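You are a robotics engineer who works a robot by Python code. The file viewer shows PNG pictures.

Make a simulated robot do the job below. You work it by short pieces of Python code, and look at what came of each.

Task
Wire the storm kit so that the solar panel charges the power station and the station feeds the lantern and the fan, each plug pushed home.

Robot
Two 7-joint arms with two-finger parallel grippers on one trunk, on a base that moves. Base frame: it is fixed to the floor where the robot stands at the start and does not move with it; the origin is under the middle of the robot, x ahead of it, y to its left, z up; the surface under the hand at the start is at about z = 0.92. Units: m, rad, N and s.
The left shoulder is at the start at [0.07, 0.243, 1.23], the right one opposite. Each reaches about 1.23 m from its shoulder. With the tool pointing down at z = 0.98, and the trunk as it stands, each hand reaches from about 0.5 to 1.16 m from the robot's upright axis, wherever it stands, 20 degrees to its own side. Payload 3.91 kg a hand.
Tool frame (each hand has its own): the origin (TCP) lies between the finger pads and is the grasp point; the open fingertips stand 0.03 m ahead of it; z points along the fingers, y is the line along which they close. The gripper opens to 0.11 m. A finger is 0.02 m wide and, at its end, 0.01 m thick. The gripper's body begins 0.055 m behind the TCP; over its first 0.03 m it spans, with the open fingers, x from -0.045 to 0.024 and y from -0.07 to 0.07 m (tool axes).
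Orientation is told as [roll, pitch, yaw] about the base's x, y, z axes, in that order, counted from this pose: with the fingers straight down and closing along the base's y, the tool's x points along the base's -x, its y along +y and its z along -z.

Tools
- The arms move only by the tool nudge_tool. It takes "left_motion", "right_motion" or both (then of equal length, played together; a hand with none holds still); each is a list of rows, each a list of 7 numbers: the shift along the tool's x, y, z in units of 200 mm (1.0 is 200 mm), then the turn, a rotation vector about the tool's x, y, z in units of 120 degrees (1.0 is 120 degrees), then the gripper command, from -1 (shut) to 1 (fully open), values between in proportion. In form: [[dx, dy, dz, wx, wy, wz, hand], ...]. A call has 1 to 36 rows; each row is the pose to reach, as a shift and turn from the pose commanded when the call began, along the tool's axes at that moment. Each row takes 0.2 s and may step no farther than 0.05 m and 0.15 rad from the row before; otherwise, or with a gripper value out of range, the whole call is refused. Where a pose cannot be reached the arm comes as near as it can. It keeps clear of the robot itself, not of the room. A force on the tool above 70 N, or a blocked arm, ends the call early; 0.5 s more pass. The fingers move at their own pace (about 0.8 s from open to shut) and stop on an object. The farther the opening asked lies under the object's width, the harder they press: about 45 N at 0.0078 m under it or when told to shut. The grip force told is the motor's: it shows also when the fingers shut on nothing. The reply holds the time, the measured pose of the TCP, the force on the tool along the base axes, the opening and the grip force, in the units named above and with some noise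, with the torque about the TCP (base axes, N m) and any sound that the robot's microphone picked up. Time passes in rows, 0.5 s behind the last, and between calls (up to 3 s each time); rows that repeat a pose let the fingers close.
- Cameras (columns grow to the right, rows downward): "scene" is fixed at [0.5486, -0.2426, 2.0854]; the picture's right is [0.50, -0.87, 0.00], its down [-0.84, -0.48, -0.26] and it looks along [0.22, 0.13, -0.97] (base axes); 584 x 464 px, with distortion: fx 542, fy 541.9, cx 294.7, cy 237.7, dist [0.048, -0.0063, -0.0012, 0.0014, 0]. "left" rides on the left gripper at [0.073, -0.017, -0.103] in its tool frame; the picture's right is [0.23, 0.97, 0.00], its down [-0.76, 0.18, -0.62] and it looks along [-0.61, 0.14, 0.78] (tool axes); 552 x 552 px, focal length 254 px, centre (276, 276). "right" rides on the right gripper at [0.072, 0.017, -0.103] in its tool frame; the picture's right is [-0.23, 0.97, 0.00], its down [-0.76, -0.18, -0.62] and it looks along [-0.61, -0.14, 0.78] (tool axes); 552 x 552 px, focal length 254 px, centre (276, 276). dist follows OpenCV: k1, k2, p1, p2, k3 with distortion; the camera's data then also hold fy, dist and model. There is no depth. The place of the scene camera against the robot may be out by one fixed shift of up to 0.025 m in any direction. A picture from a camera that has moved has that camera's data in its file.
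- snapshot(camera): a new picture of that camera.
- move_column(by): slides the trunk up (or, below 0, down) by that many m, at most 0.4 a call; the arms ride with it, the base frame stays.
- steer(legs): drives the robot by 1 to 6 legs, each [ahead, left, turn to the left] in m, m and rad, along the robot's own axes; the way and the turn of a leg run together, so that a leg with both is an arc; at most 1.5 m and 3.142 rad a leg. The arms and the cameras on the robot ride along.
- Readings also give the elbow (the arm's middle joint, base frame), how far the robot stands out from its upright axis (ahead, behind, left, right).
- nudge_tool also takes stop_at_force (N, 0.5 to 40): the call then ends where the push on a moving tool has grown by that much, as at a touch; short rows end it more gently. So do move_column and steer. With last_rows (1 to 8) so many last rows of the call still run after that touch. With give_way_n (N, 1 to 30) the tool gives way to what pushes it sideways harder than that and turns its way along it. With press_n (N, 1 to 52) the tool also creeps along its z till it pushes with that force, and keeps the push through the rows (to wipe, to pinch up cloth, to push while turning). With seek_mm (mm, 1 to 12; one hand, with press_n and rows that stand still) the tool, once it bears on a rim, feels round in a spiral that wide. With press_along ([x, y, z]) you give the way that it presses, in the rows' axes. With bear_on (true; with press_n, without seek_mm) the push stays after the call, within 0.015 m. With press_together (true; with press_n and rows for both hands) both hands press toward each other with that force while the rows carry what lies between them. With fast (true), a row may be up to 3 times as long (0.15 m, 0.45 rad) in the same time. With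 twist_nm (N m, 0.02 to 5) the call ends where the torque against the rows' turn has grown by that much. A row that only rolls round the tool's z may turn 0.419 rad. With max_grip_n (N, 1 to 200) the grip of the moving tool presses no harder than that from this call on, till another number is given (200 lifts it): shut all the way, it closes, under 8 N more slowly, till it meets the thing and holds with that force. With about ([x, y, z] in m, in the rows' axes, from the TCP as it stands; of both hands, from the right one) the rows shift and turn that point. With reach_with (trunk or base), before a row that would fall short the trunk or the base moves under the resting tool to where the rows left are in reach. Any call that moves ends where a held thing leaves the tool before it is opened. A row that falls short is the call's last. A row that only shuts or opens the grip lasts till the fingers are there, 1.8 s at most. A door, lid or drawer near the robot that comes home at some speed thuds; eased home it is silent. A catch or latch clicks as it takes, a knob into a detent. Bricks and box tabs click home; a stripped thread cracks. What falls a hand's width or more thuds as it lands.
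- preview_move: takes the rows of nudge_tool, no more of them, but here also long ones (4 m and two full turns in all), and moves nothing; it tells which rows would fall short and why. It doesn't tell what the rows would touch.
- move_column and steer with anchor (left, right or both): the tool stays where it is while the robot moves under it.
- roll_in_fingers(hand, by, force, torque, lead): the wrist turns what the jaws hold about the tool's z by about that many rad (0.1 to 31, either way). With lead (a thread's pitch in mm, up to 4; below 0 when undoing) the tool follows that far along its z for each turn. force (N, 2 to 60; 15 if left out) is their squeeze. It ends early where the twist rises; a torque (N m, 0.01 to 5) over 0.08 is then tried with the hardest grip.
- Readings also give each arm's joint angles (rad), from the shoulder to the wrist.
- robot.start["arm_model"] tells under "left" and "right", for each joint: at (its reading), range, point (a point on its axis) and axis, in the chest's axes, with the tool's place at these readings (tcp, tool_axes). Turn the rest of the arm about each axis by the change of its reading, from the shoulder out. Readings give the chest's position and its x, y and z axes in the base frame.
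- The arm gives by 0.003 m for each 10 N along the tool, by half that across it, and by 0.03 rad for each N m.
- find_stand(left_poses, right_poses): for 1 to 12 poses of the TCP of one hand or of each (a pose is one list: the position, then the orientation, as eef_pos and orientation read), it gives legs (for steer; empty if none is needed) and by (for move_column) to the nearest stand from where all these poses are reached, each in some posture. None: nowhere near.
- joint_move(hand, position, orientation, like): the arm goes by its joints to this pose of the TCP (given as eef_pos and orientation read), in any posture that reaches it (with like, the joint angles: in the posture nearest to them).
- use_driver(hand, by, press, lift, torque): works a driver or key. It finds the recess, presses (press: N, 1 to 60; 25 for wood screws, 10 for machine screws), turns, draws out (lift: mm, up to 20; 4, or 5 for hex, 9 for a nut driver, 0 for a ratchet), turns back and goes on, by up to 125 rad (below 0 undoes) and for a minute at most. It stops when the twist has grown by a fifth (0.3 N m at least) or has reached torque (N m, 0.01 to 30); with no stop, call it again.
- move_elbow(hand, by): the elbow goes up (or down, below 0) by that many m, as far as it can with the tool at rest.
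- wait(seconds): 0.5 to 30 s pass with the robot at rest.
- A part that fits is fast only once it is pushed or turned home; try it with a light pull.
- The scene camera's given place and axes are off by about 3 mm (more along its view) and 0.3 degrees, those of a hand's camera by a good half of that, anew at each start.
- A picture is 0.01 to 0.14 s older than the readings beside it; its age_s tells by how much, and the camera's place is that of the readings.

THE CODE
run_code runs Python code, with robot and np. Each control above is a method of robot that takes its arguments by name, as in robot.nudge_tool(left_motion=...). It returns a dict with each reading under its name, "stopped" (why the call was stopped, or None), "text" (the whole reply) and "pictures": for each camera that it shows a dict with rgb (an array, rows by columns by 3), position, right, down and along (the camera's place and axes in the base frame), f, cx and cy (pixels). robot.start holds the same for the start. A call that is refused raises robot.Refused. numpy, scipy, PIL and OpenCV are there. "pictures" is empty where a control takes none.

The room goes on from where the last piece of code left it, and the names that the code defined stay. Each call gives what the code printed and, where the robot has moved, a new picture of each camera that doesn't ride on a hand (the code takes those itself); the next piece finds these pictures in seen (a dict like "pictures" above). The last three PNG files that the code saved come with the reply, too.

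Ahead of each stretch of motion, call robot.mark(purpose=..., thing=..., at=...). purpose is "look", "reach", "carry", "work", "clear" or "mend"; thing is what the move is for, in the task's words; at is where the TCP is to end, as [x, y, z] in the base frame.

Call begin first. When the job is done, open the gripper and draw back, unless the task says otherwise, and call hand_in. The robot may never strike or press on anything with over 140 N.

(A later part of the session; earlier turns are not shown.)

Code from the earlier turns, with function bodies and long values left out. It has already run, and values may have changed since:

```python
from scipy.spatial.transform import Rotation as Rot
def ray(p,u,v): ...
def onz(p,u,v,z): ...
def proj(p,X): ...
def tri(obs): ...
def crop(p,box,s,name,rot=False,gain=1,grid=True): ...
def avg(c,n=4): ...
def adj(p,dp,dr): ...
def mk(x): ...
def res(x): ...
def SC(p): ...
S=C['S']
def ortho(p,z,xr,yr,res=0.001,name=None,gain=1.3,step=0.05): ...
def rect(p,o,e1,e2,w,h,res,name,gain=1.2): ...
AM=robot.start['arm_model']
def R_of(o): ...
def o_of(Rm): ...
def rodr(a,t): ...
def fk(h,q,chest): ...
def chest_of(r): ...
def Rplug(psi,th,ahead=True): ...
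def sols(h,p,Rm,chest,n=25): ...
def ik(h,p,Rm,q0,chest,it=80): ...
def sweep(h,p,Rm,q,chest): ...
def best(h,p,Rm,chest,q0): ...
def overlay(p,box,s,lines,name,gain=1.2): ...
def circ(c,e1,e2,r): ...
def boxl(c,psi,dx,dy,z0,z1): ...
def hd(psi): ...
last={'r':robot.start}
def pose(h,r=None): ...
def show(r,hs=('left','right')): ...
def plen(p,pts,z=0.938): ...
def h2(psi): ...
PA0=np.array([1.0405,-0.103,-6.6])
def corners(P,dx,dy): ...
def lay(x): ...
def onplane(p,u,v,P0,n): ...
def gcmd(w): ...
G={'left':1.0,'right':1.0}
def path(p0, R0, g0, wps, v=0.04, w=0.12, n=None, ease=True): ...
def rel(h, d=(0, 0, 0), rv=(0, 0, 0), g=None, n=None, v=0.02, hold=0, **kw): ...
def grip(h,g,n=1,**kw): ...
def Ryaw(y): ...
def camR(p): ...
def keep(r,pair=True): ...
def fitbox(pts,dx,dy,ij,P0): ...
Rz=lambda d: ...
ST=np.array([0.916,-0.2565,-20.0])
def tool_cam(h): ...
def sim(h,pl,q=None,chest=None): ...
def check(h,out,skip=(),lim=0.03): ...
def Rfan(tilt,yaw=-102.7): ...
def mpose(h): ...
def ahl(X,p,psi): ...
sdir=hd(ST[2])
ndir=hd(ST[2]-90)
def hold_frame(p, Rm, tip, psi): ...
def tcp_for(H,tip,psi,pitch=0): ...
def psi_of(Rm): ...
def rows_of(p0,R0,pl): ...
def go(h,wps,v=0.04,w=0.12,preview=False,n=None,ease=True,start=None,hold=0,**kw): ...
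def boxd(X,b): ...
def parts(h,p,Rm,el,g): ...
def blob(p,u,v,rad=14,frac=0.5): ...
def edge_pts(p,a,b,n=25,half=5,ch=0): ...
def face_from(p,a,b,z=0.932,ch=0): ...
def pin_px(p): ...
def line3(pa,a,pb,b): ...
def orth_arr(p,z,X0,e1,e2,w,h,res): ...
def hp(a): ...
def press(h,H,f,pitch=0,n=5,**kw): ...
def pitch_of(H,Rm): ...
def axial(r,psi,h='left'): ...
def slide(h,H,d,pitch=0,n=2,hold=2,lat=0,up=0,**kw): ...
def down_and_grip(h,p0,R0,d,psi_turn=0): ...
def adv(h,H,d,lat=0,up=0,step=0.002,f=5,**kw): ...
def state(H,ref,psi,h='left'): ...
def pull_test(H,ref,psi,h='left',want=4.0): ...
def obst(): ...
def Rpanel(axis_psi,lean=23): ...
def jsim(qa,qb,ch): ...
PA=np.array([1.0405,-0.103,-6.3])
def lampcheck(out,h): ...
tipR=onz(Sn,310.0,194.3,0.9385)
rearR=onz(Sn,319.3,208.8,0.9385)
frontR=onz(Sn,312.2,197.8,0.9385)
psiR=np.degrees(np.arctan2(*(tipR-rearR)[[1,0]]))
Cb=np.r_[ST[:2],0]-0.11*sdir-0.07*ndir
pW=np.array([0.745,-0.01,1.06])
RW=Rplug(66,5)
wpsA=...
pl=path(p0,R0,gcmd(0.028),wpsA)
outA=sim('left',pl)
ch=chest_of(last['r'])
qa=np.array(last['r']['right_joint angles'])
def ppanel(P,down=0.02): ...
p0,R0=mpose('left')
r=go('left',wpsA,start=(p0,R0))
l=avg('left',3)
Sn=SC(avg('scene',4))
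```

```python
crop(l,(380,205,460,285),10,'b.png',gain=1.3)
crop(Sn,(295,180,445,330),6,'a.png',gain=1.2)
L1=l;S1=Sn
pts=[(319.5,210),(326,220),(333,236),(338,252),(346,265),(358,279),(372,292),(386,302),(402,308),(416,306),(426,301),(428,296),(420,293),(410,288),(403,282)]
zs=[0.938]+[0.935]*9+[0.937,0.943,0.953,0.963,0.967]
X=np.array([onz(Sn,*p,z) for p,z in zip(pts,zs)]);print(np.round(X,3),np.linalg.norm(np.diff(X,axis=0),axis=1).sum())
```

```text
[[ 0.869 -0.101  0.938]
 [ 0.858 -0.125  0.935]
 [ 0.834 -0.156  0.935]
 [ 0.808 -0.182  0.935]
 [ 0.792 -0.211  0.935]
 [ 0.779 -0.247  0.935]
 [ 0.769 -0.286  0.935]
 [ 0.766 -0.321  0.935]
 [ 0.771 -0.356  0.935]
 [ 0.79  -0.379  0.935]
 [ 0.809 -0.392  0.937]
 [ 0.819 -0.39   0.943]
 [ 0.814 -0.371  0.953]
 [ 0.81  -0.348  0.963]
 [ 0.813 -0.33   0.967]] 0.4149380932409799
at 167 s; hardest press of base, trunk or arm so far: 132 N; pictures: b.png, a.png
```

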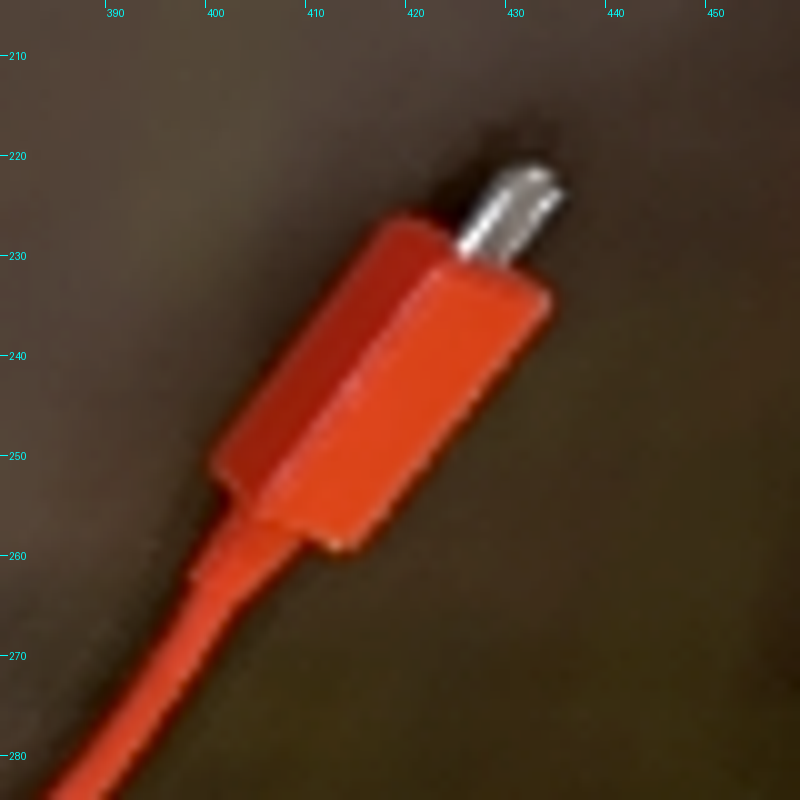

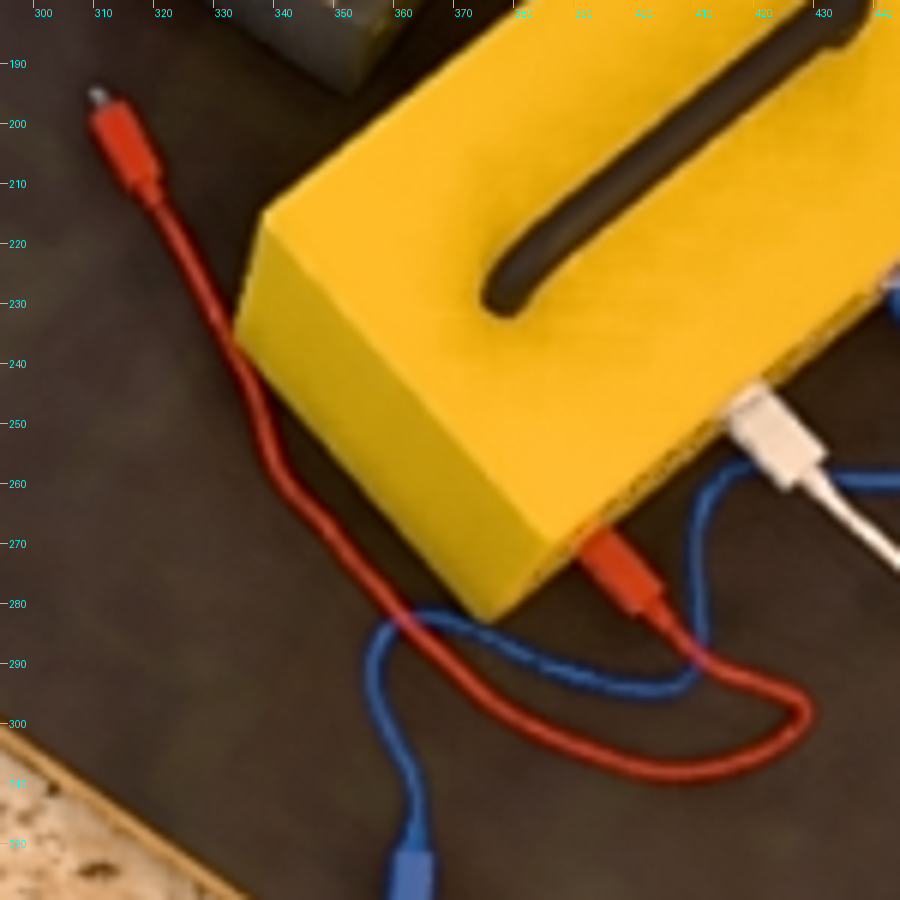

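```python
tipL=onz(L1,433.3,222.5,0.9385);fl=onz(L1,423.5,230.5,0.945);fr=onz(L1,434.8,234.8,0.945);rl=onz(L1,405,256,0.945);rr=onz(L1,414.5,260,0.945)
frontR=(fl+fr)/2;rearR=(rl+rr)/2;psiR=np.degrees(np.arctan2(*(frontR-rearR)[[1,0]]));print(tipL,frontR,rearR,psiR,np.linalg.norm(frontR-rearR),np.linalg.norm(fl-fr))
PT=np.r_[np.array([0.92,-0.033])+0.051*h2(22),-68.]
def corners(P,dx=0.2,dy=0.102): return np.array([P[:2]+i*h2(P[2])*dx/2+j*h2(P[2]+90)*dy/2 for i,j in((1,1),(1,-1),(-1,-1),(-1,1))])
def outline(P,dx=0.2,dy=0.102):
    c=corners(P,dx,dy);return np.concatenate([c[i]+(c[(i+1)%4]-c[i])*np.linspace(0,1,21)[:,None] for i in range(4)])
def panclear(P):
    o=outline(P);o3=np.c_[o,np.full(len(o),0.96)]
    return np.round([ (1.1557-0.082*(0.17-o[:,1])-o[:,0]).min(), boxd(o3,obst()['station']).min(), np.linalg.norm(o-tipL[:2],axis=1).min()],3)
PW=[PA0,np.array([1.028,-0.08,-10]),np.array([1.019,-0.04,-34]),np.array([0.995,-0.02,-57]),PT]
for a,b in zip(PW[:-1],PW[1:]):
    for t in (0,0.33,0.66): print(np.round(a+(b-a)*t,3),panclear(a+(b-a)*t))
print(PT,panclear(PT))
tgt=np.array([0.84,-0.27,1.21]);Rt=Rpanel(-6.3,0)
qb,e,pts=ik('right',tgt,Rt,[1.75,0.4,-1.8,1.4,-1.35,1.65,-2.0],ch,200)
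ch=chest_of(last['r'])
wp=[(ppanel(PA0,-0.07),Rpanel(-6.3),None),(ppanel(PA0,0.025),None,None)]+[(ppanel(P,0.025)+[0,0,0.008],Rpanel(P[2]),None) for P in PW[1:]]
outR=sim('right',path(tgt,Rt,1,wp),qb,ch)
for o in outR[::2]: print(np.round(o[3],3),np.round(o[0],2),np.round(o[2],2),round(o[1],4))
lampcheck(outR,'right')
print(np.round(qb,3),Rot.from_matrix(Rt@R_of([0,0,0]).T).as_euler('xyz'),np.abs(R_of(Rot.from_matrix(Rt@R_of([0,0,0]).T).as_euler('xyz'))-Rt).max())
```

```text
[ 0.8915 -0.0675  0.9385] [ 0.8854 -0.0737  0.945 ] [ 0.8701 -0.0986  0.945 ] 58.372929900500864 0.029172392105986388 0.013081997006406632
[ 1.04  -0.103 -6.6  ] [-0.009  0.044  0.052]
[ 1.036 -0.095 -7.722] [-0.005  0.051  0.047]
[ 1.032 -0.088 -8.844] [-0.001  0.059  0.042]
[  1.028  -0.08  -10.   ] [0.003 0.067 0.037]
[  1.025  -0.067 -17.92 ] [0.002 0.091 0.027]
[  1.022  -0.054 -25.84 ] [0.003 0.097 0.022]
[  1.019  -0.04  -34.   ] [0.007 0.095 0.043]
[  1.011  -0.033 -41.59 ] [0.017 0.088 0.054]
[  1.003  -0.027 -49.18 ] [0.029 0.082 0.06 ]
[  0.995  -0.02  -57.   ] [0.043 0.078 0.062]
[  0.986  -0.018 -60.63 ] [0.056 0.074 0.056]
[  0.977  -0.016 -64.26 ] [0.069 0.07  0.048]
[  0.9673  -0.0139 -68.    ] [0.083 0.067 0.039]
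[ 0.854 -0.252  1.211] [ 1.78  0.78 -1.79  1.79 -1.45  1.49 -2.04] [ 0.55 -0.65  1.44] 0.0
[ 0.912 -0.182  1.213] [ 1.77  0.59 -1.8   1.6  -1.44  1.53 -2.04] [ 0.61 -0.56  1.45] 0.0
[ 0.967 -0.122  1.215] [ 1.76  0.41 -1.81  1.38 -1.45  1.59 -2.08] [ 0.65 -0.47  1.46] 0.0
[ 1.008 -0.081  1.216] [ 1.75  0.27 -1.83  1.18 -1.45  1.64 -2.14] [ 0.67 -0.4   1.45] 0.0
[ 1.035 -0.056  1.216] [ 1.74  0.16 -1.86  1.02 -1.47  1.7  -2.2 ] [ 0.68 -0.34  1.45] 0.0
[ 1.047 -0.047  1.216] [ 1.74  0.09 -1.89  0.93 -1.49  1.74 -2.24] [ 0.68 -0.31  1.45] 0.0
[ 1.046 -0.066  1.171] [ 1.71  0.12 -1.92  0.96 -1.51  1.7  -2.23] [ 0.68 -0.32  1.43] 0.0
[ 1.038 -0.076  1.132] [ 1.67  0.14 -1.93  0.99 -1.52  1.67 -2.18] [ 0.69 -0.33  1.41] 0.0001
[ 1.031 -0.045  1.137] [ 1.66  0.09 -1.91  0.93 -1.47  1.73 -2.03] [ 0.69 -0.3   1.4 ] 0.0
[ 1.03  -0.031  1.137] [ 1.65  0.05 -1.9   0.86 -1.43  1.76 -1.89] [ 0.69 -0.28  1.4 ] 0.0
[ 1.029 -0.021  1.137] [ 1.63  0.03 -1.88  0.8  -1.38  1.79 -1.75] [ 0.69 -0.27  1.39] 0.0
[ 1.022 -0.014  1.137] [ 1.62  0.03 -1.86  0.79 -1.33  1.81 -1.58] [ 0.69 -0.27  1.38] 0.0
[ 1.011 -0.01   1.137] [ 1.62  0.05 -1.84  0.82 -1.29  1.81 -1.39] [ 0.69 -0.28  1.38] 0.0
[ 0.991 -0.007  1.137] [ 1.62  0.1  -1.81  0.91 -1.24  1.79 -1.19] [ 0.69 -0.31  1.38] 0.0
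lamp clearance if it hung as low as 1.46: (np.float64(0.04280660236284444), 2, np.float64(1.48))
[ 1.784  0.827 -1.787  1.829 -1.448  1.483 -2.042] [ 0.    0.   -0.11] 1.1102230246251565e-16
at 167 s; hardest press of base, trunk or arm so far: 132 N; pictures: none, as the robot has not moved
```

```python
robot.mark(purpose='reach',thing='solar panel',at=[float(x) for x in ppanel(PA0,0.025)])
r=keep(robot.joint_move(hand='right',position=[0.84,-0.27,1.21],orientation=[0.,0.,-0.11],like=[float(x) for x in qb]));show(r)
rr_=avg('right',3);crop(rr_,(0,0,552,552),2,'b.png',gain=1.3)
```

```text
t 172.8 stopped: None
  left [ 0.7464 -0.0116  1.052 ] [   0.3    4.4 -114.5] F [0.7, -0.6, -0.2] T [-0.01, 0.04, -0.04] w 0.0275 gf 0.1 
     q [1.503, 0.567, -1.726, 1.974, -1.756, 1.473, 2.564] el [0.6162, 0.4569, 1.3292]
  right [ 0.8385 -0.27    1.2092] [ 0.1 -0.1 -6.4] F [-0.1, 0.7, -1.2] T [0.01, 0.0, 0.0] w 0.1098 gf 0.0 
     q [1.747, 0.857, -1.721, 1.869, -1.477, 1.515, -2.023] el [0.5273, -0.6704, 1.43]
  | hardest press of base, trunk or arm so far: 132 N
  | stops so far: 3, the hardest at 84 N
at 173 s; hardest press of base, trunk or arm so far: 132 N; pictures: scene, b.png
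```

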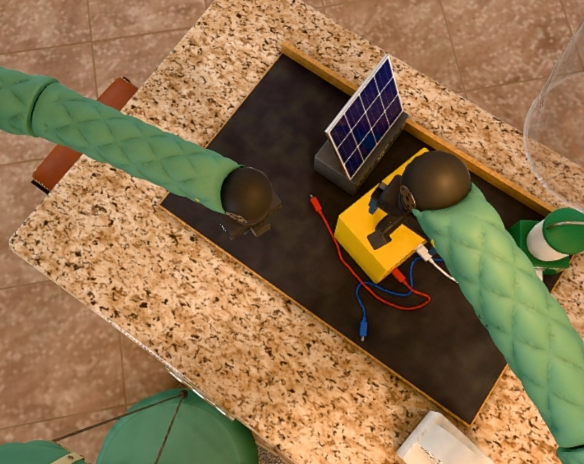

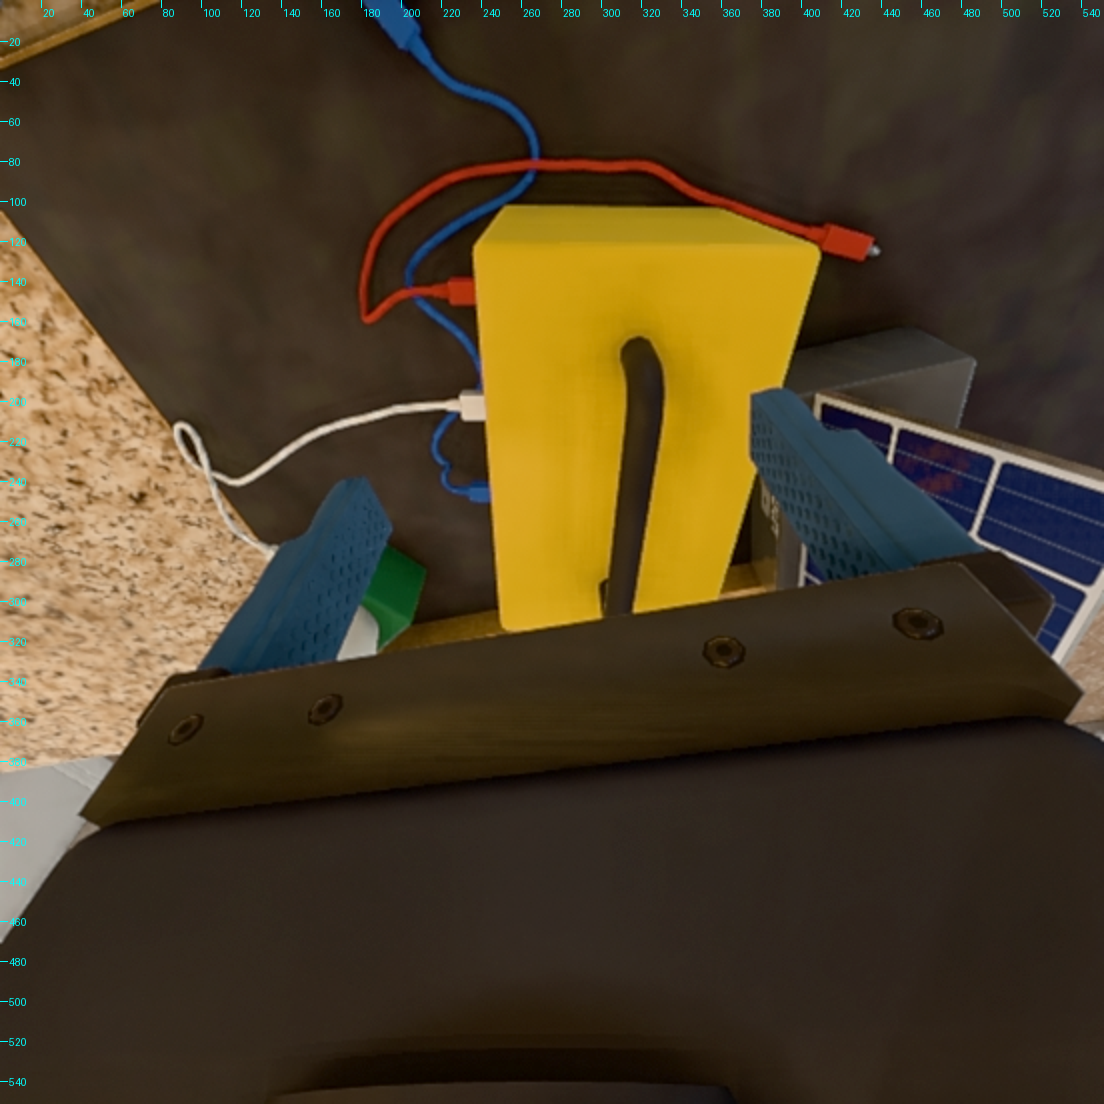

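```python
p0,R0=mpose('right')
pP=ppanel(PA0,-0.06);RP=Rpanel(-6.3,23.5)
wp=[(pP+[-0.045,-0.045,0.015],Rpanel(-6.3,17),gcmd(0.055)),(pP,RP,gcmd(0.05))]
o=sim('right',path(p0,R0,1,wp));check('right',o,skip=('rhand','rcam'));lampcheck(o,'right')
r=go('right',wp,start=(p0,R0));show(r)
rr_=avg('right',3);crop(rr_,(0,0,552,552),2,'b.png',gain=1.3)
```

```text
rows 10 max ik err 0.0000 end q [ 1.72  0.12 -1.85  0.96 -1.55  1.77 -2.23] elbow [ 0.69 -0.31  1.44] close: {('fing', 'pan2'): (np.float64(0.02), 6)}
lamp clearance if it hung as low as 1.46: (np.float64(0.0415082025960802), 3, np.float64(1.48))
t 175.3 stopped: None
  left [ 0.748  -0.0096  1.0515] [   0.3    4.2 -114.5] F [0.1, 0.6, 0.7] T [-0.03, 0.02, 0.0] w 0.0275 gf 0.1 
     q [1.503, 0.565, -1.728, 1.979, -1.759, 1.475, 2.569] el [0.616, 0.4571, 1.3304]
  right [ 1.0459 -0.0506  1.2092] [-23.4   0.5  -6. ] F [1.0, -0.5, -0.2] T [0.04, 0.02, -0.03] w 0.0498 gf 0.0 
     q [1.733, 0.14, -1.845, 1.014, -1.539, 1.775, -2.201] el [0.6808, -0.3257, 1.4458]
  | right joints allow a turn about the tool's z of: [5.236, -0.698]
  | hardest press of base, trunk or arm so far: 132 N
  | stops so far: 3, the hardest at 84 N
at 175 s; hardest press of base, trunk or arm so far: 132 N; pictures: scene, b.png
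```

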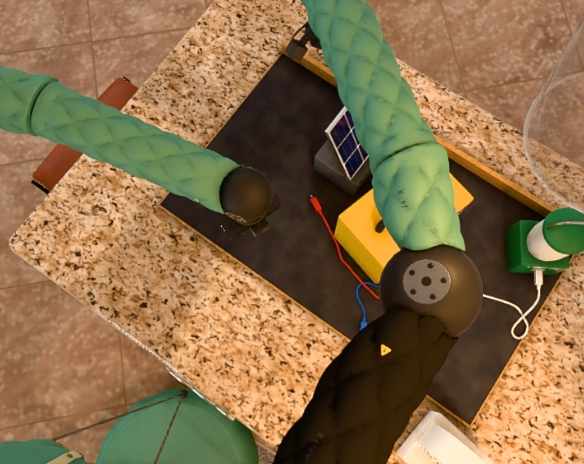

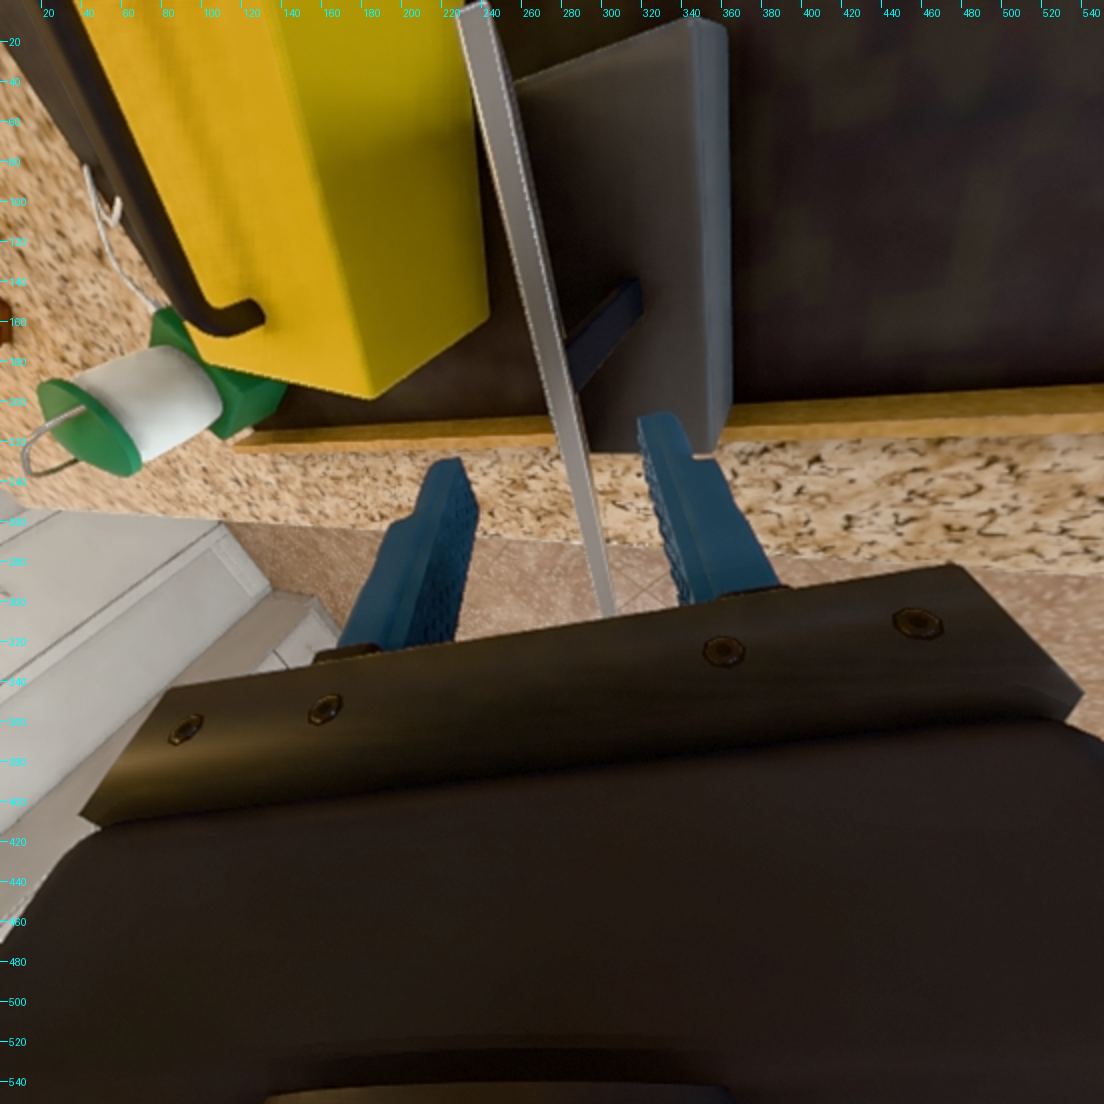

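```python
R1=rr_;p0,R0=mpose('right')
crop(R1,(215,0,375,240),5,'b.png',gain=1.6)
for uv in [(229,8),(243,3),(274,200),(284,200),(297,300),(305,300)]:
    for z in (1.152,): X=onz(R1,*uv,z);print(uv,np.round(X,4),np.round(R0.T@(X-p0),4))
for uv in [(318,139),(320,158),(346,9),(256,41),(353,226)]:
    X=onz(R1,*uv,0.997);print(uv,np.round(X,4),np.round(R0.T@(X-p0),4))
print('near top corner tri',tri([(R1,242,1),(S,325,131)]) if False else '')
```

```text
(229, 8) [ 0.9442 -0.0647  1.152 ] [0.1007 0.0015 0.0639]
(243, 3) [ 0.9454 -0.0573  1.152 ] [0.1002 0.0084 0.0609]
(274, 200) [ 1.0364 -0.0752  1.152 ] [0.0079 0.0006 0.0635]
(284, 200) [ 1.0375 -0.0679  1.152 ] [0.0076 0.0074 0.0606]
(297, 300) [ 1.1314 -0.0865  1.152 ] [-0.0878 -0.0007  0.0633]
(305, 300) [ 1.1308 -0.0785  1.152 ] [-0.0863  0.0066  0.0602]
(318, 139) [ 1.0342 -0.0891  0.997 ] [0.0075 0.0496 0.2112]
(320, 158) [ 1.0542 -0.0914  0.997 ] [-0.0126  0.0494  0.2112]
(346, 9) [ 0.9454 -0.0435  0.997 ] [0.1007 0.0828 0.1975]
(256, 41) [ 0.9351 -0.129   0.997 ] [0.1017 0.0038 0.2319]
(353, 226) [ 1.146  -0.0675  0.997 ] [-0.1014  0.0799  0.1972]
near top corner tri 
at 175 s; hardest press of base, trunk or arm so far: 132 N; pictures: b.png
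```

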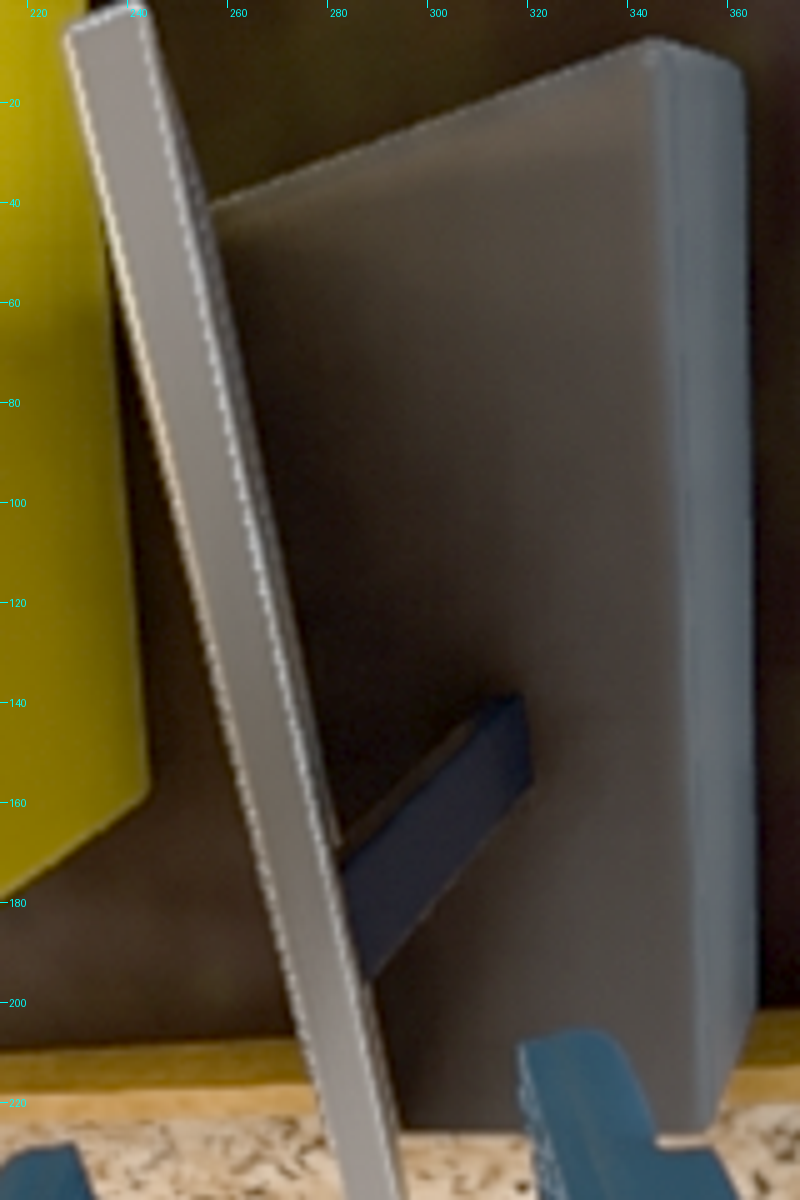

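```python
for uv in [(318,139),(300,156),(284,172)]:
    o_,d_=ray(R1,*uv);ot=R0.T@(o_-p0);dt=R0.T@d_;t=(0.0075-ot[0])/dt[0];print(np.round(ot+t*dt,4),np.round(o_+t*d_,4))
print(p0,np.round(R0,4),np.round(RP,4))
```

```text
[0.0075 0.0496 0.211 ] [ 1.0342 -0.089   0.9972]
[0.0075 0.0256 0.1596] [ 1.0344 -0.0906  1.054 ]
[0.0075 0.0089 0.1215] [ 1.0347 -0.0907  1.0955]
[ 1.0473 -0.0515  1.2104] [[-0.9943  0.0945 -0.0488]
 [ 0.1061  0.9121 -0.396 ]
 [ 0.0071 -0.3989 -0.917 ]] [[-0.994   0.1006 -0.0438]
 [ 0.1097  0.9115 -0.3963]
 [-0.     -0.3987 -0.9171]]
at 175 s; hardest press of base, trunk or arm so far: 132 N; pictures: none, as the robot has not moved
```

```python
pG=p0+R0@[-0.002,0.0035,0.079];RG=Rpanel(-6.7,25)
print(pG,ppanel(PA0,0.017))
r=go('right',[(p0+R0@[-0.001,0.003,0.03],RG,gcmd(0.042)),(pG,RG,gcmd(0.03))],start=(p0,R0),v=0.025);show(r,['right'])
if not r['stopped'] and np.linalg.norm(r['right_force'])<4:
    r=grip('right',-1);show(r,['right'])
rr_=avg('right',2);crop(rr_,(0,0,552,552),2,'b.png',gain=1.3)
```

```text
[ 1.0457 -0.0798  1.1366] [ 1.0431 -0.0808  1.1364]
t 178.0 stopped: None
  right [ 1.0461 -0.0806  1.1343] [-25.1  -0.2  -6.7] F [0.5, 1.0, -1.2] T [-0.02, 0.02, -0.02] w 0.0299 gf 0.1 
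     q [1.67, 0.173, -1.888, 1.045, -1.59, 1.716, -2.173] el [0.6887, -0.3435, 1.4108]
  | right joints allow a turn about the tool's z of: [5.236, -0.698]
  | hardest press of base, trunk or arm so far: 132 N
  | stops so far: 3, the hardest at 84 N
t 178.6 stopped: None
  right [ 1.0466 -0.0795  1.1324] [-24.4   0.   -6.5] F [1.4, 4.5, -0.6] T [0.65, -0.1, 0.11] w 0.0129 gf 44.7 
     q [1.67, 0.178, -1.883, 1.051, -1.588, 1.707, -2.175] el [0.6827, -0.3452, 1.4114]
  | right joints allow a turn about the tool's z of: [5.236, -0.698]
  | hardest press of base, trunk or arm so far: 132 N
  | stops so far: 3, the hardest at 84 N
at 179 s; hardest press of base, trunk or arm so far: 132 N; pictures: scene, b.png
```

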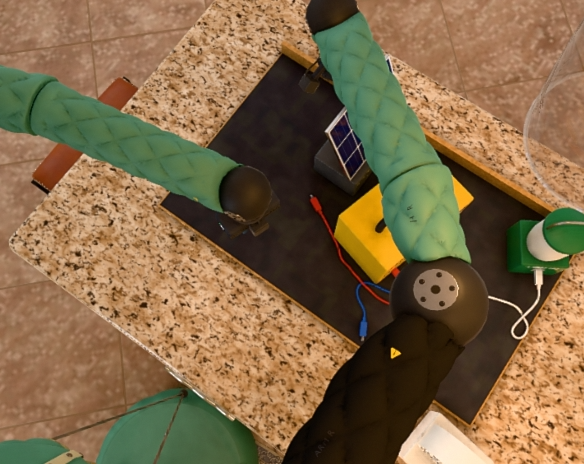

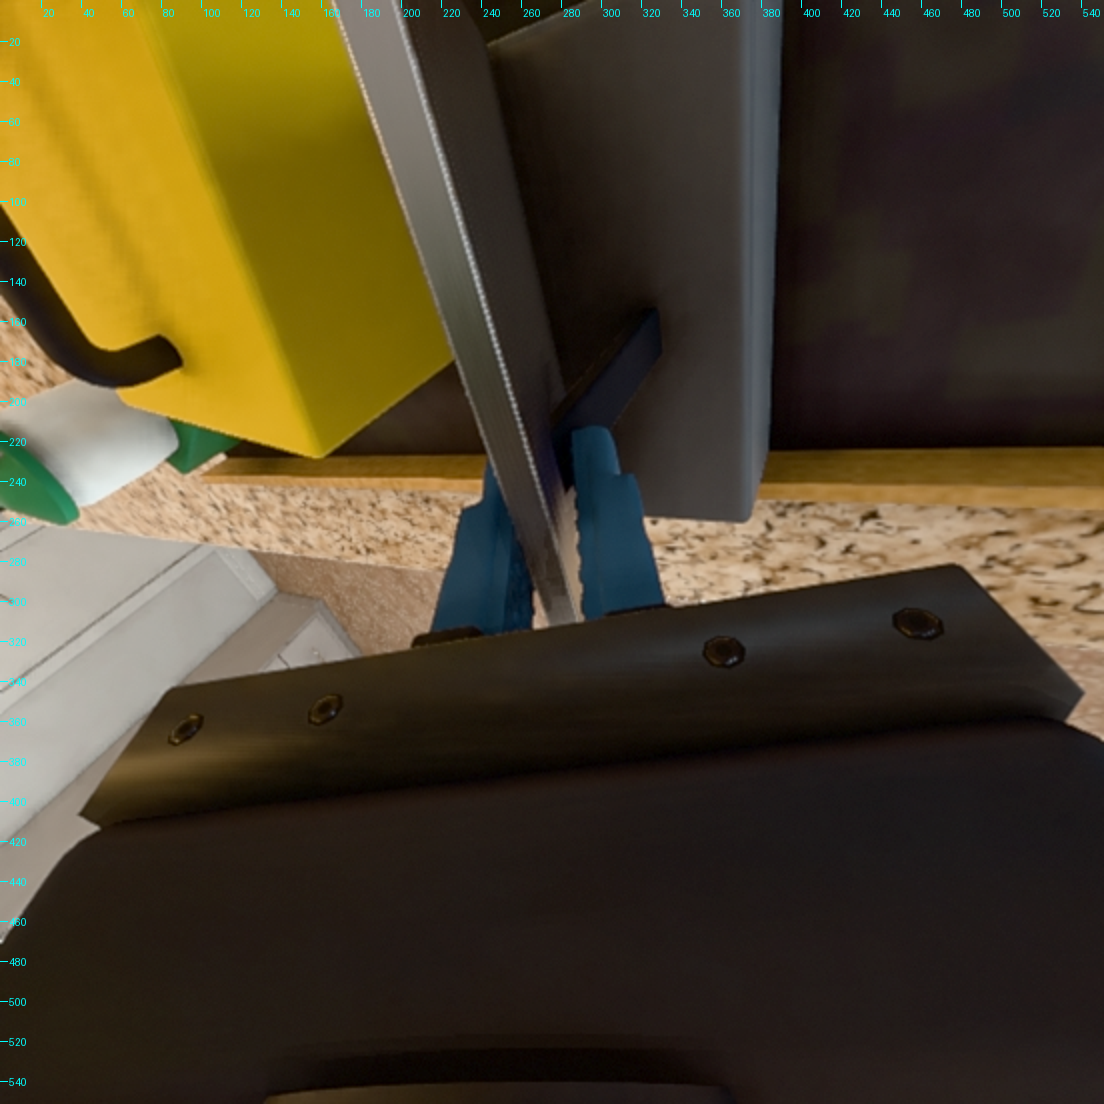

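```python
robot.mark(purpose='mend',thing='solar panel',at=[float(x) for x in pG-0.015*RG[:,2]])
rows=[[0,0,0,0,0,0,gcmd(0.024)],[0,0,-0.006/0.2,0,0,0,gcmd(0.024)],[0,0,-0.012/0.2,0,0,0,gcmd(0.024)],[0,0,-0.017/0.2,0,0,0,gcmd(0.024)]]
G['right']=gcmd(0.024);r=keep(robot.nudge_tool(right_motion=rows));show(r,['right'])
r=grip('right',-1);show(r,['right'])
rr_=avg('right',2);crop(rr_,(130,0,420,340),3,'b.png',gain=1.5)
```

```text
t 180.0 stopped: None
  right [ 1.0454 -0.0732  1.1478] [-25.4  -0.2  -7. ] F [0.4, -0.1, -0.1] T [0.01, -0.02, -0.02] w 0.0237 gf 0.0 
     q [1.682, 0.161, -1.881, 1.035, -1.583, 1.735, -2.173] el [0.6878, -0.3395, 1.4189]
  | right joints allow a turn about the tool's z of: [5.236, -0.698]
  | hardest press of base, trunk or arm so far: 132 N
  | stops so far: 3, the hardest at 84 N
t 180.8 stopped: None
  right [ 1.0454 -0.0736  1.1482] [-25.1   0.1  -6.6] F [1.3, -1.7, 0.8] T [0.16, -0.02, 0.31] w 0.008 gf 45.6 
     q [1.682, 0.162, -1.88, 1.037, -1.581, 1.733, -2.18] el [0.6849, -0.3376, 1.4184]
  | right joints allow a turn about the tool's z of: [5.236, -0.698]
  | hardest press of base, trunk or arm so far: 132 N
  | stops so far: 3, the hardest at 84 N
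at 181 s; hardest press of base, trunk or arm so far: 132 N; pictures: scene, b.png
```

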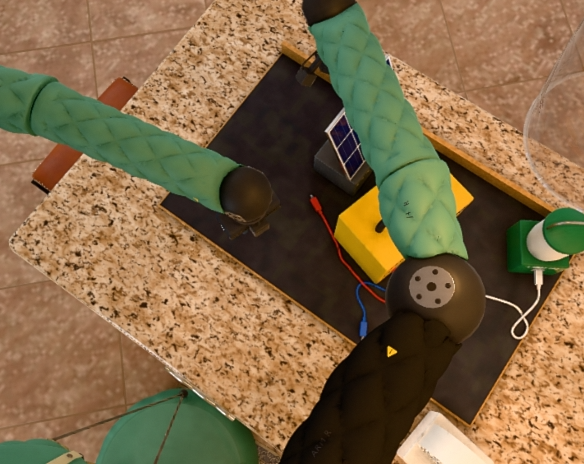

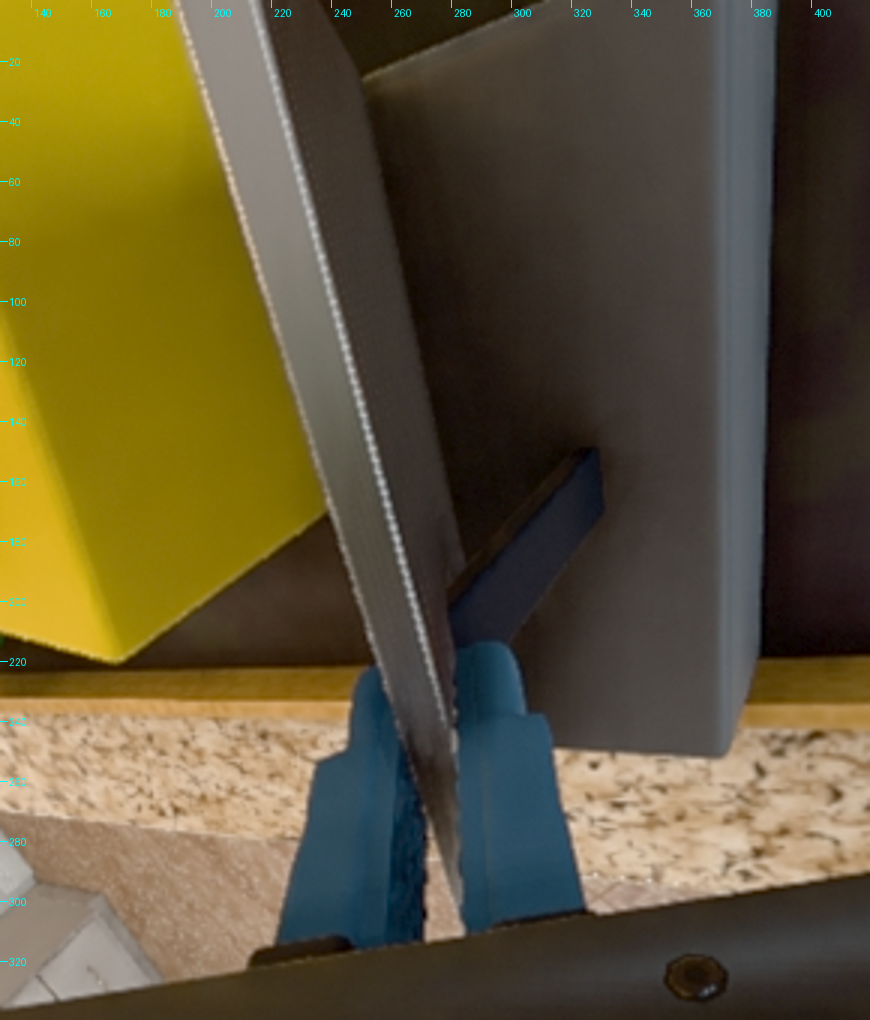

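```python
pgR,RgR=mpose('right');PAg=np.array([1.040,-0.104,-6.5]);Rr0=rr_
def hand_for(P,dz=0):
    Rt=Rz(P[2]-PAg[2]);return np.r_[P[:2],dz]+Rt@(pgR-np.r_[PAg[:2],0]),Rt@RgR
robot.mark(purpose='carry',thing='solar panel',at=[float(x) for x in hand_for(PT)[0]])
r=go('right',[(pgR+[-0.002,0.002,0.013],RgR,None)],start=(pgR,RgR),n=4,ease=False);show(r,['right'])
rr_=avg('right',2);crop(rr_,(130,0,420,340),3,'b.png',gain=1.5);print(mpose('right')[0]-pgR)
l=avg('left',2);crop(l,(380,130,552,340),4,'a.png',gain=1.5)
```

```text
t 182.2 stopped: None
  right [ 1.0439 -0.0707  1.1614] [-24.6  -0.2  -7. ] F [-0.7, -0.8, -13.0] T [0.42, -0.07, 0.05] w 0.008 gf 45.1 
     q [1.696, 0.171, -1.871, 1.056, -1.574, 1.742, -2.164] el [0.6833, -0.3442, 1.428]
  | right joints allow a turn about the tool's z of: [5.236, -0.698]
  | hardest press of base, trunk or arm so far: 132 N
  | stops so far: 3, the hardest at 84 N
[-0.0026  0.002   0.0136]
at 182 s; hardest press of base, trunk or arm so far: 132 N; pictures: scene, b.png, a.png
```

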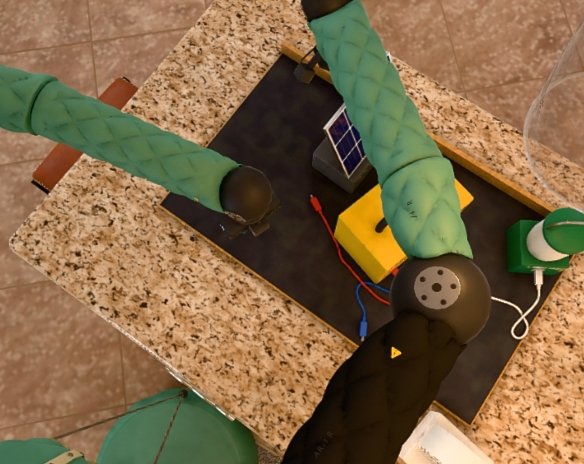

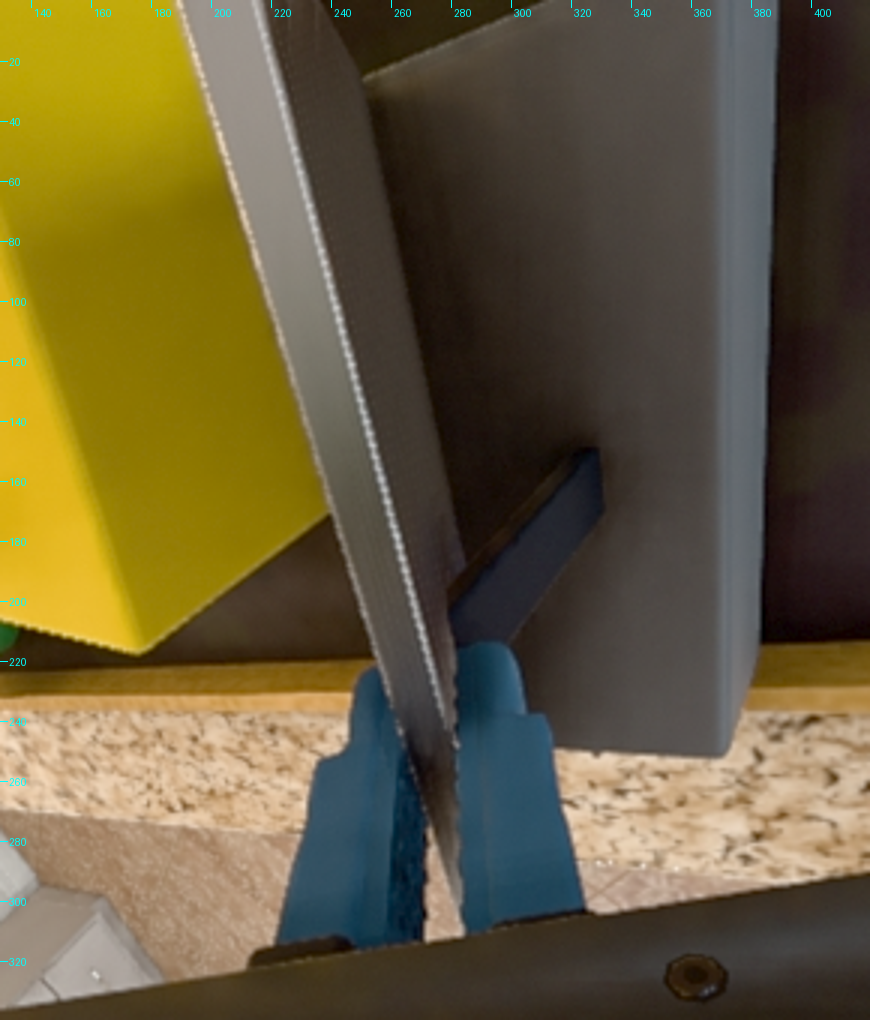

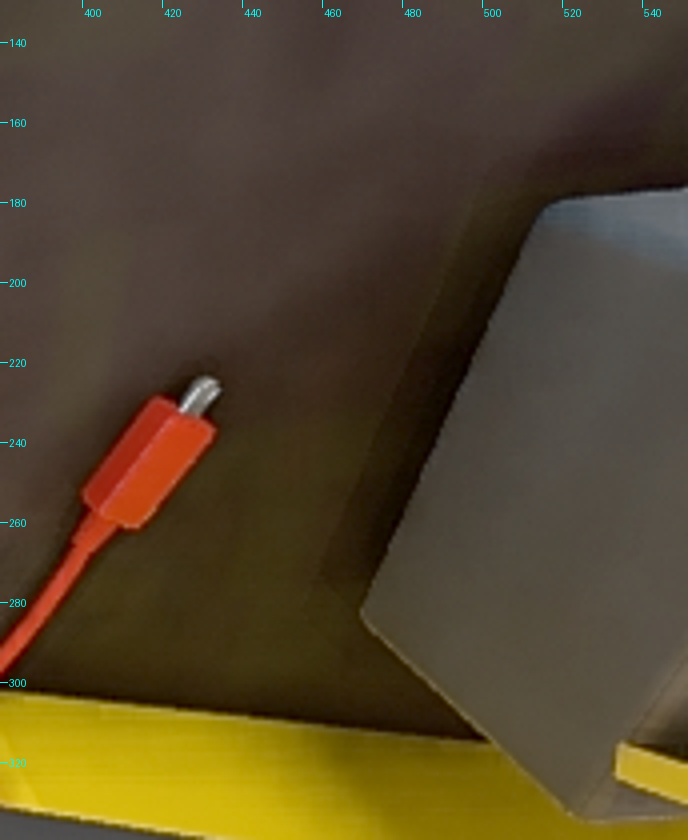

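```python
_PA=PA.copy()
def lclear(pg,Rg,g=gcmd(0.028)):
    q,e,pts=ik('left',pg,Rg,last['r']['left_joint angles'],chest_of(last['r']),200)
    check('left',[(q,e,pts[3],pg,Rg,g)],skip=('mat','rhand','rcam'),lim=0.04)
for P in (PT,np.r_[np.array([0.925,-0.035])+0.051*h2(20),-70.]):
    PA=P.copy();print('PT',P)
    for th,ps in ((0,60),(5,60),(5,66),(8,66)):
        Rg=Rplug(ps,th);ft=frontR-0.015*hd(psiR);ft[2]=0.9325;pg=ft-0.03*Rg[:,2];print(th,ps,end=' ');lclear(pg,Rg)
    port=np.r_[P[:2]-0.051*h2(P[2]+90),0.9686]
    for th in (22,28,35):
        for so in (0,0.03):
            Rg=Rplug(P[2]+90,th);pg=port-(0.013+so)*hd(P[2]+90)-0.03*Rg[:,2]+[0,0,-0.005 if so==0 else -0.036];print('ins',th,so,end=' ');lclear(pg,Rg,-0.8)
PA=_PA
```

```text
PT [  0.9673  -0.0139 -68.    ]
0 60 rows 1 max ik err 0.0000 end q [ 1.39  0.34 -1.73  1.5  -1.73  1.35  2.23] elbow [0.66 0.35 1.27] close: {('body', 'station'): (np.float64(0.023), 0), ('body', 'panbase'): (np.float64(0.019), 0), ('body', 'pan1'): (np.float64(0.023), 0), ('palm', 'station'): (np.float64(0.024), 0), ('palm', 'pan1'): (np.float64(0.021), 0), ('cam', 'pan1'): (np.float64(0.001), 0), ('cam', 'pan2'): (np.float64(0.032), 0), ('fing', 'panbase'): (np.float64(0.036), 0)}
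5 60 rows 1 max ik err 0.0000 end q [ 1.41  0.32 -1.76  1.51 -1.78  1.39  2.28] elbow [0.67 0.34 1.28] close: {('body', 'station'): (np.float64(0.013), 0), ('body', 'panbase'): (np.float64(0.023), 0), ('body', 'pan1'): (np.float64(0.029), 0), ('palm', 'station'): (np.float64(0.011), 0), ('palm', 'pan1'): (np.float64(0.03), 0), ('cam', 'pan1'): (np.float64(0.011), 0), ('wrist', 'station'): (np.float64(0.036), 0), ('fing', 'panbase'): (np.float64(0.036), 0)}
5 66 rows 1 max ik err 0.0000 end q [ 1.41  0.32 -1.75  1.51 -1.78  1.4   2.38] elbow [0.67 0.34 1.27] close: {('body', 'station'): (np.float64(0.018), 0), ('body', 'panbase'): (np.float64(0.021), 0), ('body', 'pan1'): (np.float64(0.025), 0), ('palm', 'station'): (np.float64(0.015), 0), ('palm', 'pan1'): (np.float64(0.027), 0), ('cam', 'pan1'): (np.float64(0.017), 0), ('wrist', 'station'): (np.float64(0.036), 0), ('fore', 'station'): (np.float64(0.04), 0), ('fing', 'panbase'): (np.float64(0.035), 0)}
8 66 rows 1 max ik err 0.0000 end q [ 1.42  0.3  -1.77  1.5  -1.8   1.42  2.4 ] elbow [0.67 0.33 1.28] close: {('body', 'station'): (np.float64(0.012), 0), ('body', 'panbase'): (np.float64(0.024), 0), ('body', 'pan1'): (np.float64(0.029), 0), ('palm', 'station'): (np.float64(0.008), 0), ('palm', 'pan1'): (np.float64(0.032), 0), ('cam', 'pan1'): (np.float64(0.022), 0), ('wrist', 'station'): (np.float64(0.028), 0), ('fore', 'station'): (np.float64(0.032), 0), ('fing', 'panbase'): (np.float64(0.035), 0)}
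ins 22 0 rows 1 max ik err 0.0000 end q [ 1.52  0.39 -1.88  1.65 -2.05  1.31  1.78] elbow [0.66 0.37 1.33] close: {('body', 'station'): (np.float64(0.035), 0), ('body', 'pan1'): (np.float64(0.039), 0), ('palm', 'station'): (np.float64(0.032), 0), ('cam', 'pan1'): (np.float64(0.019), 0), ('cam', 'pan2'): (np.float64(0.016), 0), ('fing', 'panbase'): (np.float64(0.005), 0), ('fing', 'pan1'): (np.float64(0.031), 0)}
ins 22 0.03 rows 1 max ik err 0.0000 end q [ 1.49  0.37 -1.91  1.69 -2.09  1.3   1.85] elbow [0.66 0.37 1.31] close: {('body', 'station'): (np.float64(0.025), 0), ('palm', 'station'): (np.float64(0.032), 0), ('cam', 'pan1'): (np.float64(0.017), 0), ('fing', 'panbase'): (np.float64(0.035), 0)}
ins 28 0 rows 1 max ik err 0.0000 end q [ 1.54  0.37 -1.92  1.69 -2.15  1.32  1.86] elbow [0.66 0.37 1.33] close: {('body', 'station'): (np.float64(0.03), 0), ('palm', 'station'): (np.float64(0.03), 0), ('cam', 'pan1'): (np.float64(0.026), 0), ('cam', 'pan2'): (np.float64(0.033), 0), ('fing', 'panbase'): (np.float64(0.006), 0), ('fing', 'pan1'): (np.float64(0.035), 0)}
ins 28 0.03 rows 1 max ik err 0.0000 end q [ 1.51  0.36 -1.95  1.72 -2.2   1.33  1.93] elbow [0.67 0.36 1.32] close: {('body', 'station'): (np.float64(0.025), 0), ('palm', 'station'): (np.float64(0.031), 0), ('cam', 'pan1'): (np.float64(0.034), 0), ('fing', 'panbase'): (np.float64(0.036), 0)}
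ins 35 0 rows 1 max ik err 0.0000 end q [ 1.55  0.35 -1.97  1.72 -2.27  1.35  1.96] elbow [0.67 0.36 1.34] close: {('body', 'station'): (np.float64(0.026), 0), ('palm', 'station'): (np.float64(0.03), 0), ('cam', 'pan1'): (np.float64(0.039), 0), ('fing', 'panbase'): (np.float64(0.007), 0), ('fing', 'pan1'): (np.float64(0.036), 0)}
ins 35 0.03 rows 1 max ik err 0.0002 end q [ 1.52  0.33 -2.    1.74 -2.31  1.36  2.02] elbow [0.67 0.35 1.32] close: {('body', 'station'): (np.float64(0.025), 0), ('palm', 'station'): (np.float64(0.03), 0), ('fing', 'panbase'): (np.float64(0.037), 0)}
PT [  0.9729  -0.0176 -70.    ]
0 60 rows 1 max ik err 0.0000 end q [ 1.39  0.34 -1.73  1.5  -1.73  1.35  2.23] elbow [0.66 0.35 1.27] close: {('body', 'station'): (np.float64(0.023), 0), ('body', 'panbase'): (np.float64(0.019), 0), ('body', 'pan1'): (np.float64(0.025), 0), ('palm', 'station'): (np.float64(0.024), 0), ('palm', 'pan1'): (np.float64(0.023), 0), ('cam', 'pan1'): (np.float64(0.006), 0), ('cam', 'pan2'): (np.float64(0.037), 0), ('fing', 'panbase'): (np.float64(0.039), 0)}
5 60 rows 1 max ik err 0.0000 end q [ 1.41  0.32 -1.76  1.51 -1.78  1.39  2.28] elbow [0.67 0.34 1.28] close: {('body', 'station'): (np.float64(0.013), 0), ('body', 'panbase'): (np.float64(0.024), 0), ('body', 'pan1'): (np.float64(0.03), 0), ('palm', 'station'): (np.float64(0.011), 0), ('palm', 'pan1'): (np.float64(0.032), 0), ('cam', 'pan1'): (np.float64(0.016), 0), ('wrist', 'station'): (np.float64(0.036), 0), ('fing', 'panbase'): (np.float64(0.039), 0)}
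5 66 rows 1 max ik err 0.0000 end q [ 1.41  0.32 -1.75  1.51 -1.78  1.4   2.38] elbow [0.67 0.34 1.27] close: {('body', 'station'): (np.float64(0.018), 0), ('body', 'panbase'): (np.float64(0.022), 0), ('body', 'pan1'): (np.float64(0.027), 0), ('palm', 'station'): (np.float64(0.015), 0), ('palm', 'pan1'): (np.float64(0.029), 0), ('cam', 'pan1'): (np.float64(0.022), 0), ('wrist', 'station'): (np.float64(0.036), 0), ('fore', 'station'): (np.float64(0.04), 0), ('fing', 'panbase'): (np.float64(0.038), 0)}
8 66 rows 1 max ik err 0.0000 end q [ 1.42  0.3  -1.77  1.5  -1.8   1.42  2.4 ] elbow [0.67 0.33 1.28] close: {('body', 'station'): (np.float64(0.012), 0), ('body', 'panbase'): (np.float64(0.025), 0), ('body', 'pan1'): (np.float64(0.03), 0), ('palm', 'station'): (np.float64(0.008), 0), ('palm', 'pan1'): (np.float64(0.034), 0), ('cam', 'pan1'): (np.float64(0.027), 0), ('wrist', 'station'): (np.float64(0.028), 0), ('fore', 'station'): (np.float64(0.032), 0), ('fing', 'panbase'): (np.float64(0.038), 0)}
ins 22 0 rows 1 max ik err 0.0000 end q [ 1.52  0.39 -1.88  1.65 -2.05  1.29  1.74] elbow [0.66 0.37 1.33] close: {('body', 'station'): (np.float64(0.036), 0), ('body', 'pan1'): (np.float64(0.039), 0), ('palm', 'station'): (np.float64(0.033), 0), ('cam', 'pan1'): (np.float64(0.019), 0), ('cam', 'pan2'): (np.float64(0.016), 0), ('fing', 'panbase'): (np.float64(0.005), 0), ('fing', 'pan1'): (np.float64(0.031), 0)}
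ins 22 0.03 rows 1 max ik err 0.0000 end q [ 1.49  0.37 -1.91  1.68 -2.09  1.29  1.81] elbow [0.66 0.37 1.31] close: {('body', 'station'): (np.float64(0.026), 0), ('palm', 'station'): (np.float64(0.032), 0), ('cam', 'pan1'): (np.float64(0.017), 0), ('fing', 'panbase'): (np.float64(0.035), 0)}
ins 28 0 rows 1 max ik err 0.0000 end q [ 1.54  0.37 -1.92  1.68 -2.16  1.3   1.83] elbow [0.66 0.37 1.33] close: {('body', 'station'): (np.float64(0.031), 0), ('palm', 'station'): (np.float64(0.031), 0), ('cam', 'pan1'): (np.float64(0.026), 0), ('cam', 'pan2'): (np.float64(0.033), 0), ('fing', 'panbase'): (np.float64(0.006), 0), ('fing', 'pan1'): (np.float64(0.035), 0)}
ins 28 0.03 rows 1 max ik err 0.0000 end q [ 1.51  0.36 -1.95  1.71 -2.2   1.31  1.89] elbow [0.66 0.36 1.32] close: {('body', 'station'): (np.float64(0.026), 0), ('palm', 'station'): (np.float64(0.032), 0), ('cam', 'pan1'): (np.float64(0.034), 0), ('fing', 'panbase'): (np.float64(0.036), 0)}
ins 35 0 rows 1 max ik err 0.0000 end q [ 1.55  0.36 -1.97  1.71 -2.28  1.33  1.92] elbow [0.67 0.36 1.34] close: {('body', 'station'): (np.float64(0.027), 0), ('palm', 'station'): (np.float64(0.031), 0), ('cam', 'pan1'): (np.float64(0.039), 0), ('fing', 'panbase'): (np.float64(0.007), 0), ('fing', 'pan1'): (np.float64(0.036), 0)}
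ins 35 0.03 rows 1 max ik err 0.0000 end q [ 1.52  0.34 -2.    1.74 -2.32  1.34  1.99] elbow [0.67 0.35 1.32] close: {('body', 'station'): (np.float64(0.026), 0), ('palm', 'station'): (np.float64(0.031), 0), ('fing', 'panbase'): (np.float64(0.037), 0)}
at 182 s; hardest press of base, trunk or arm so far: 132 N; pictures: none, as the robot has not moved
```

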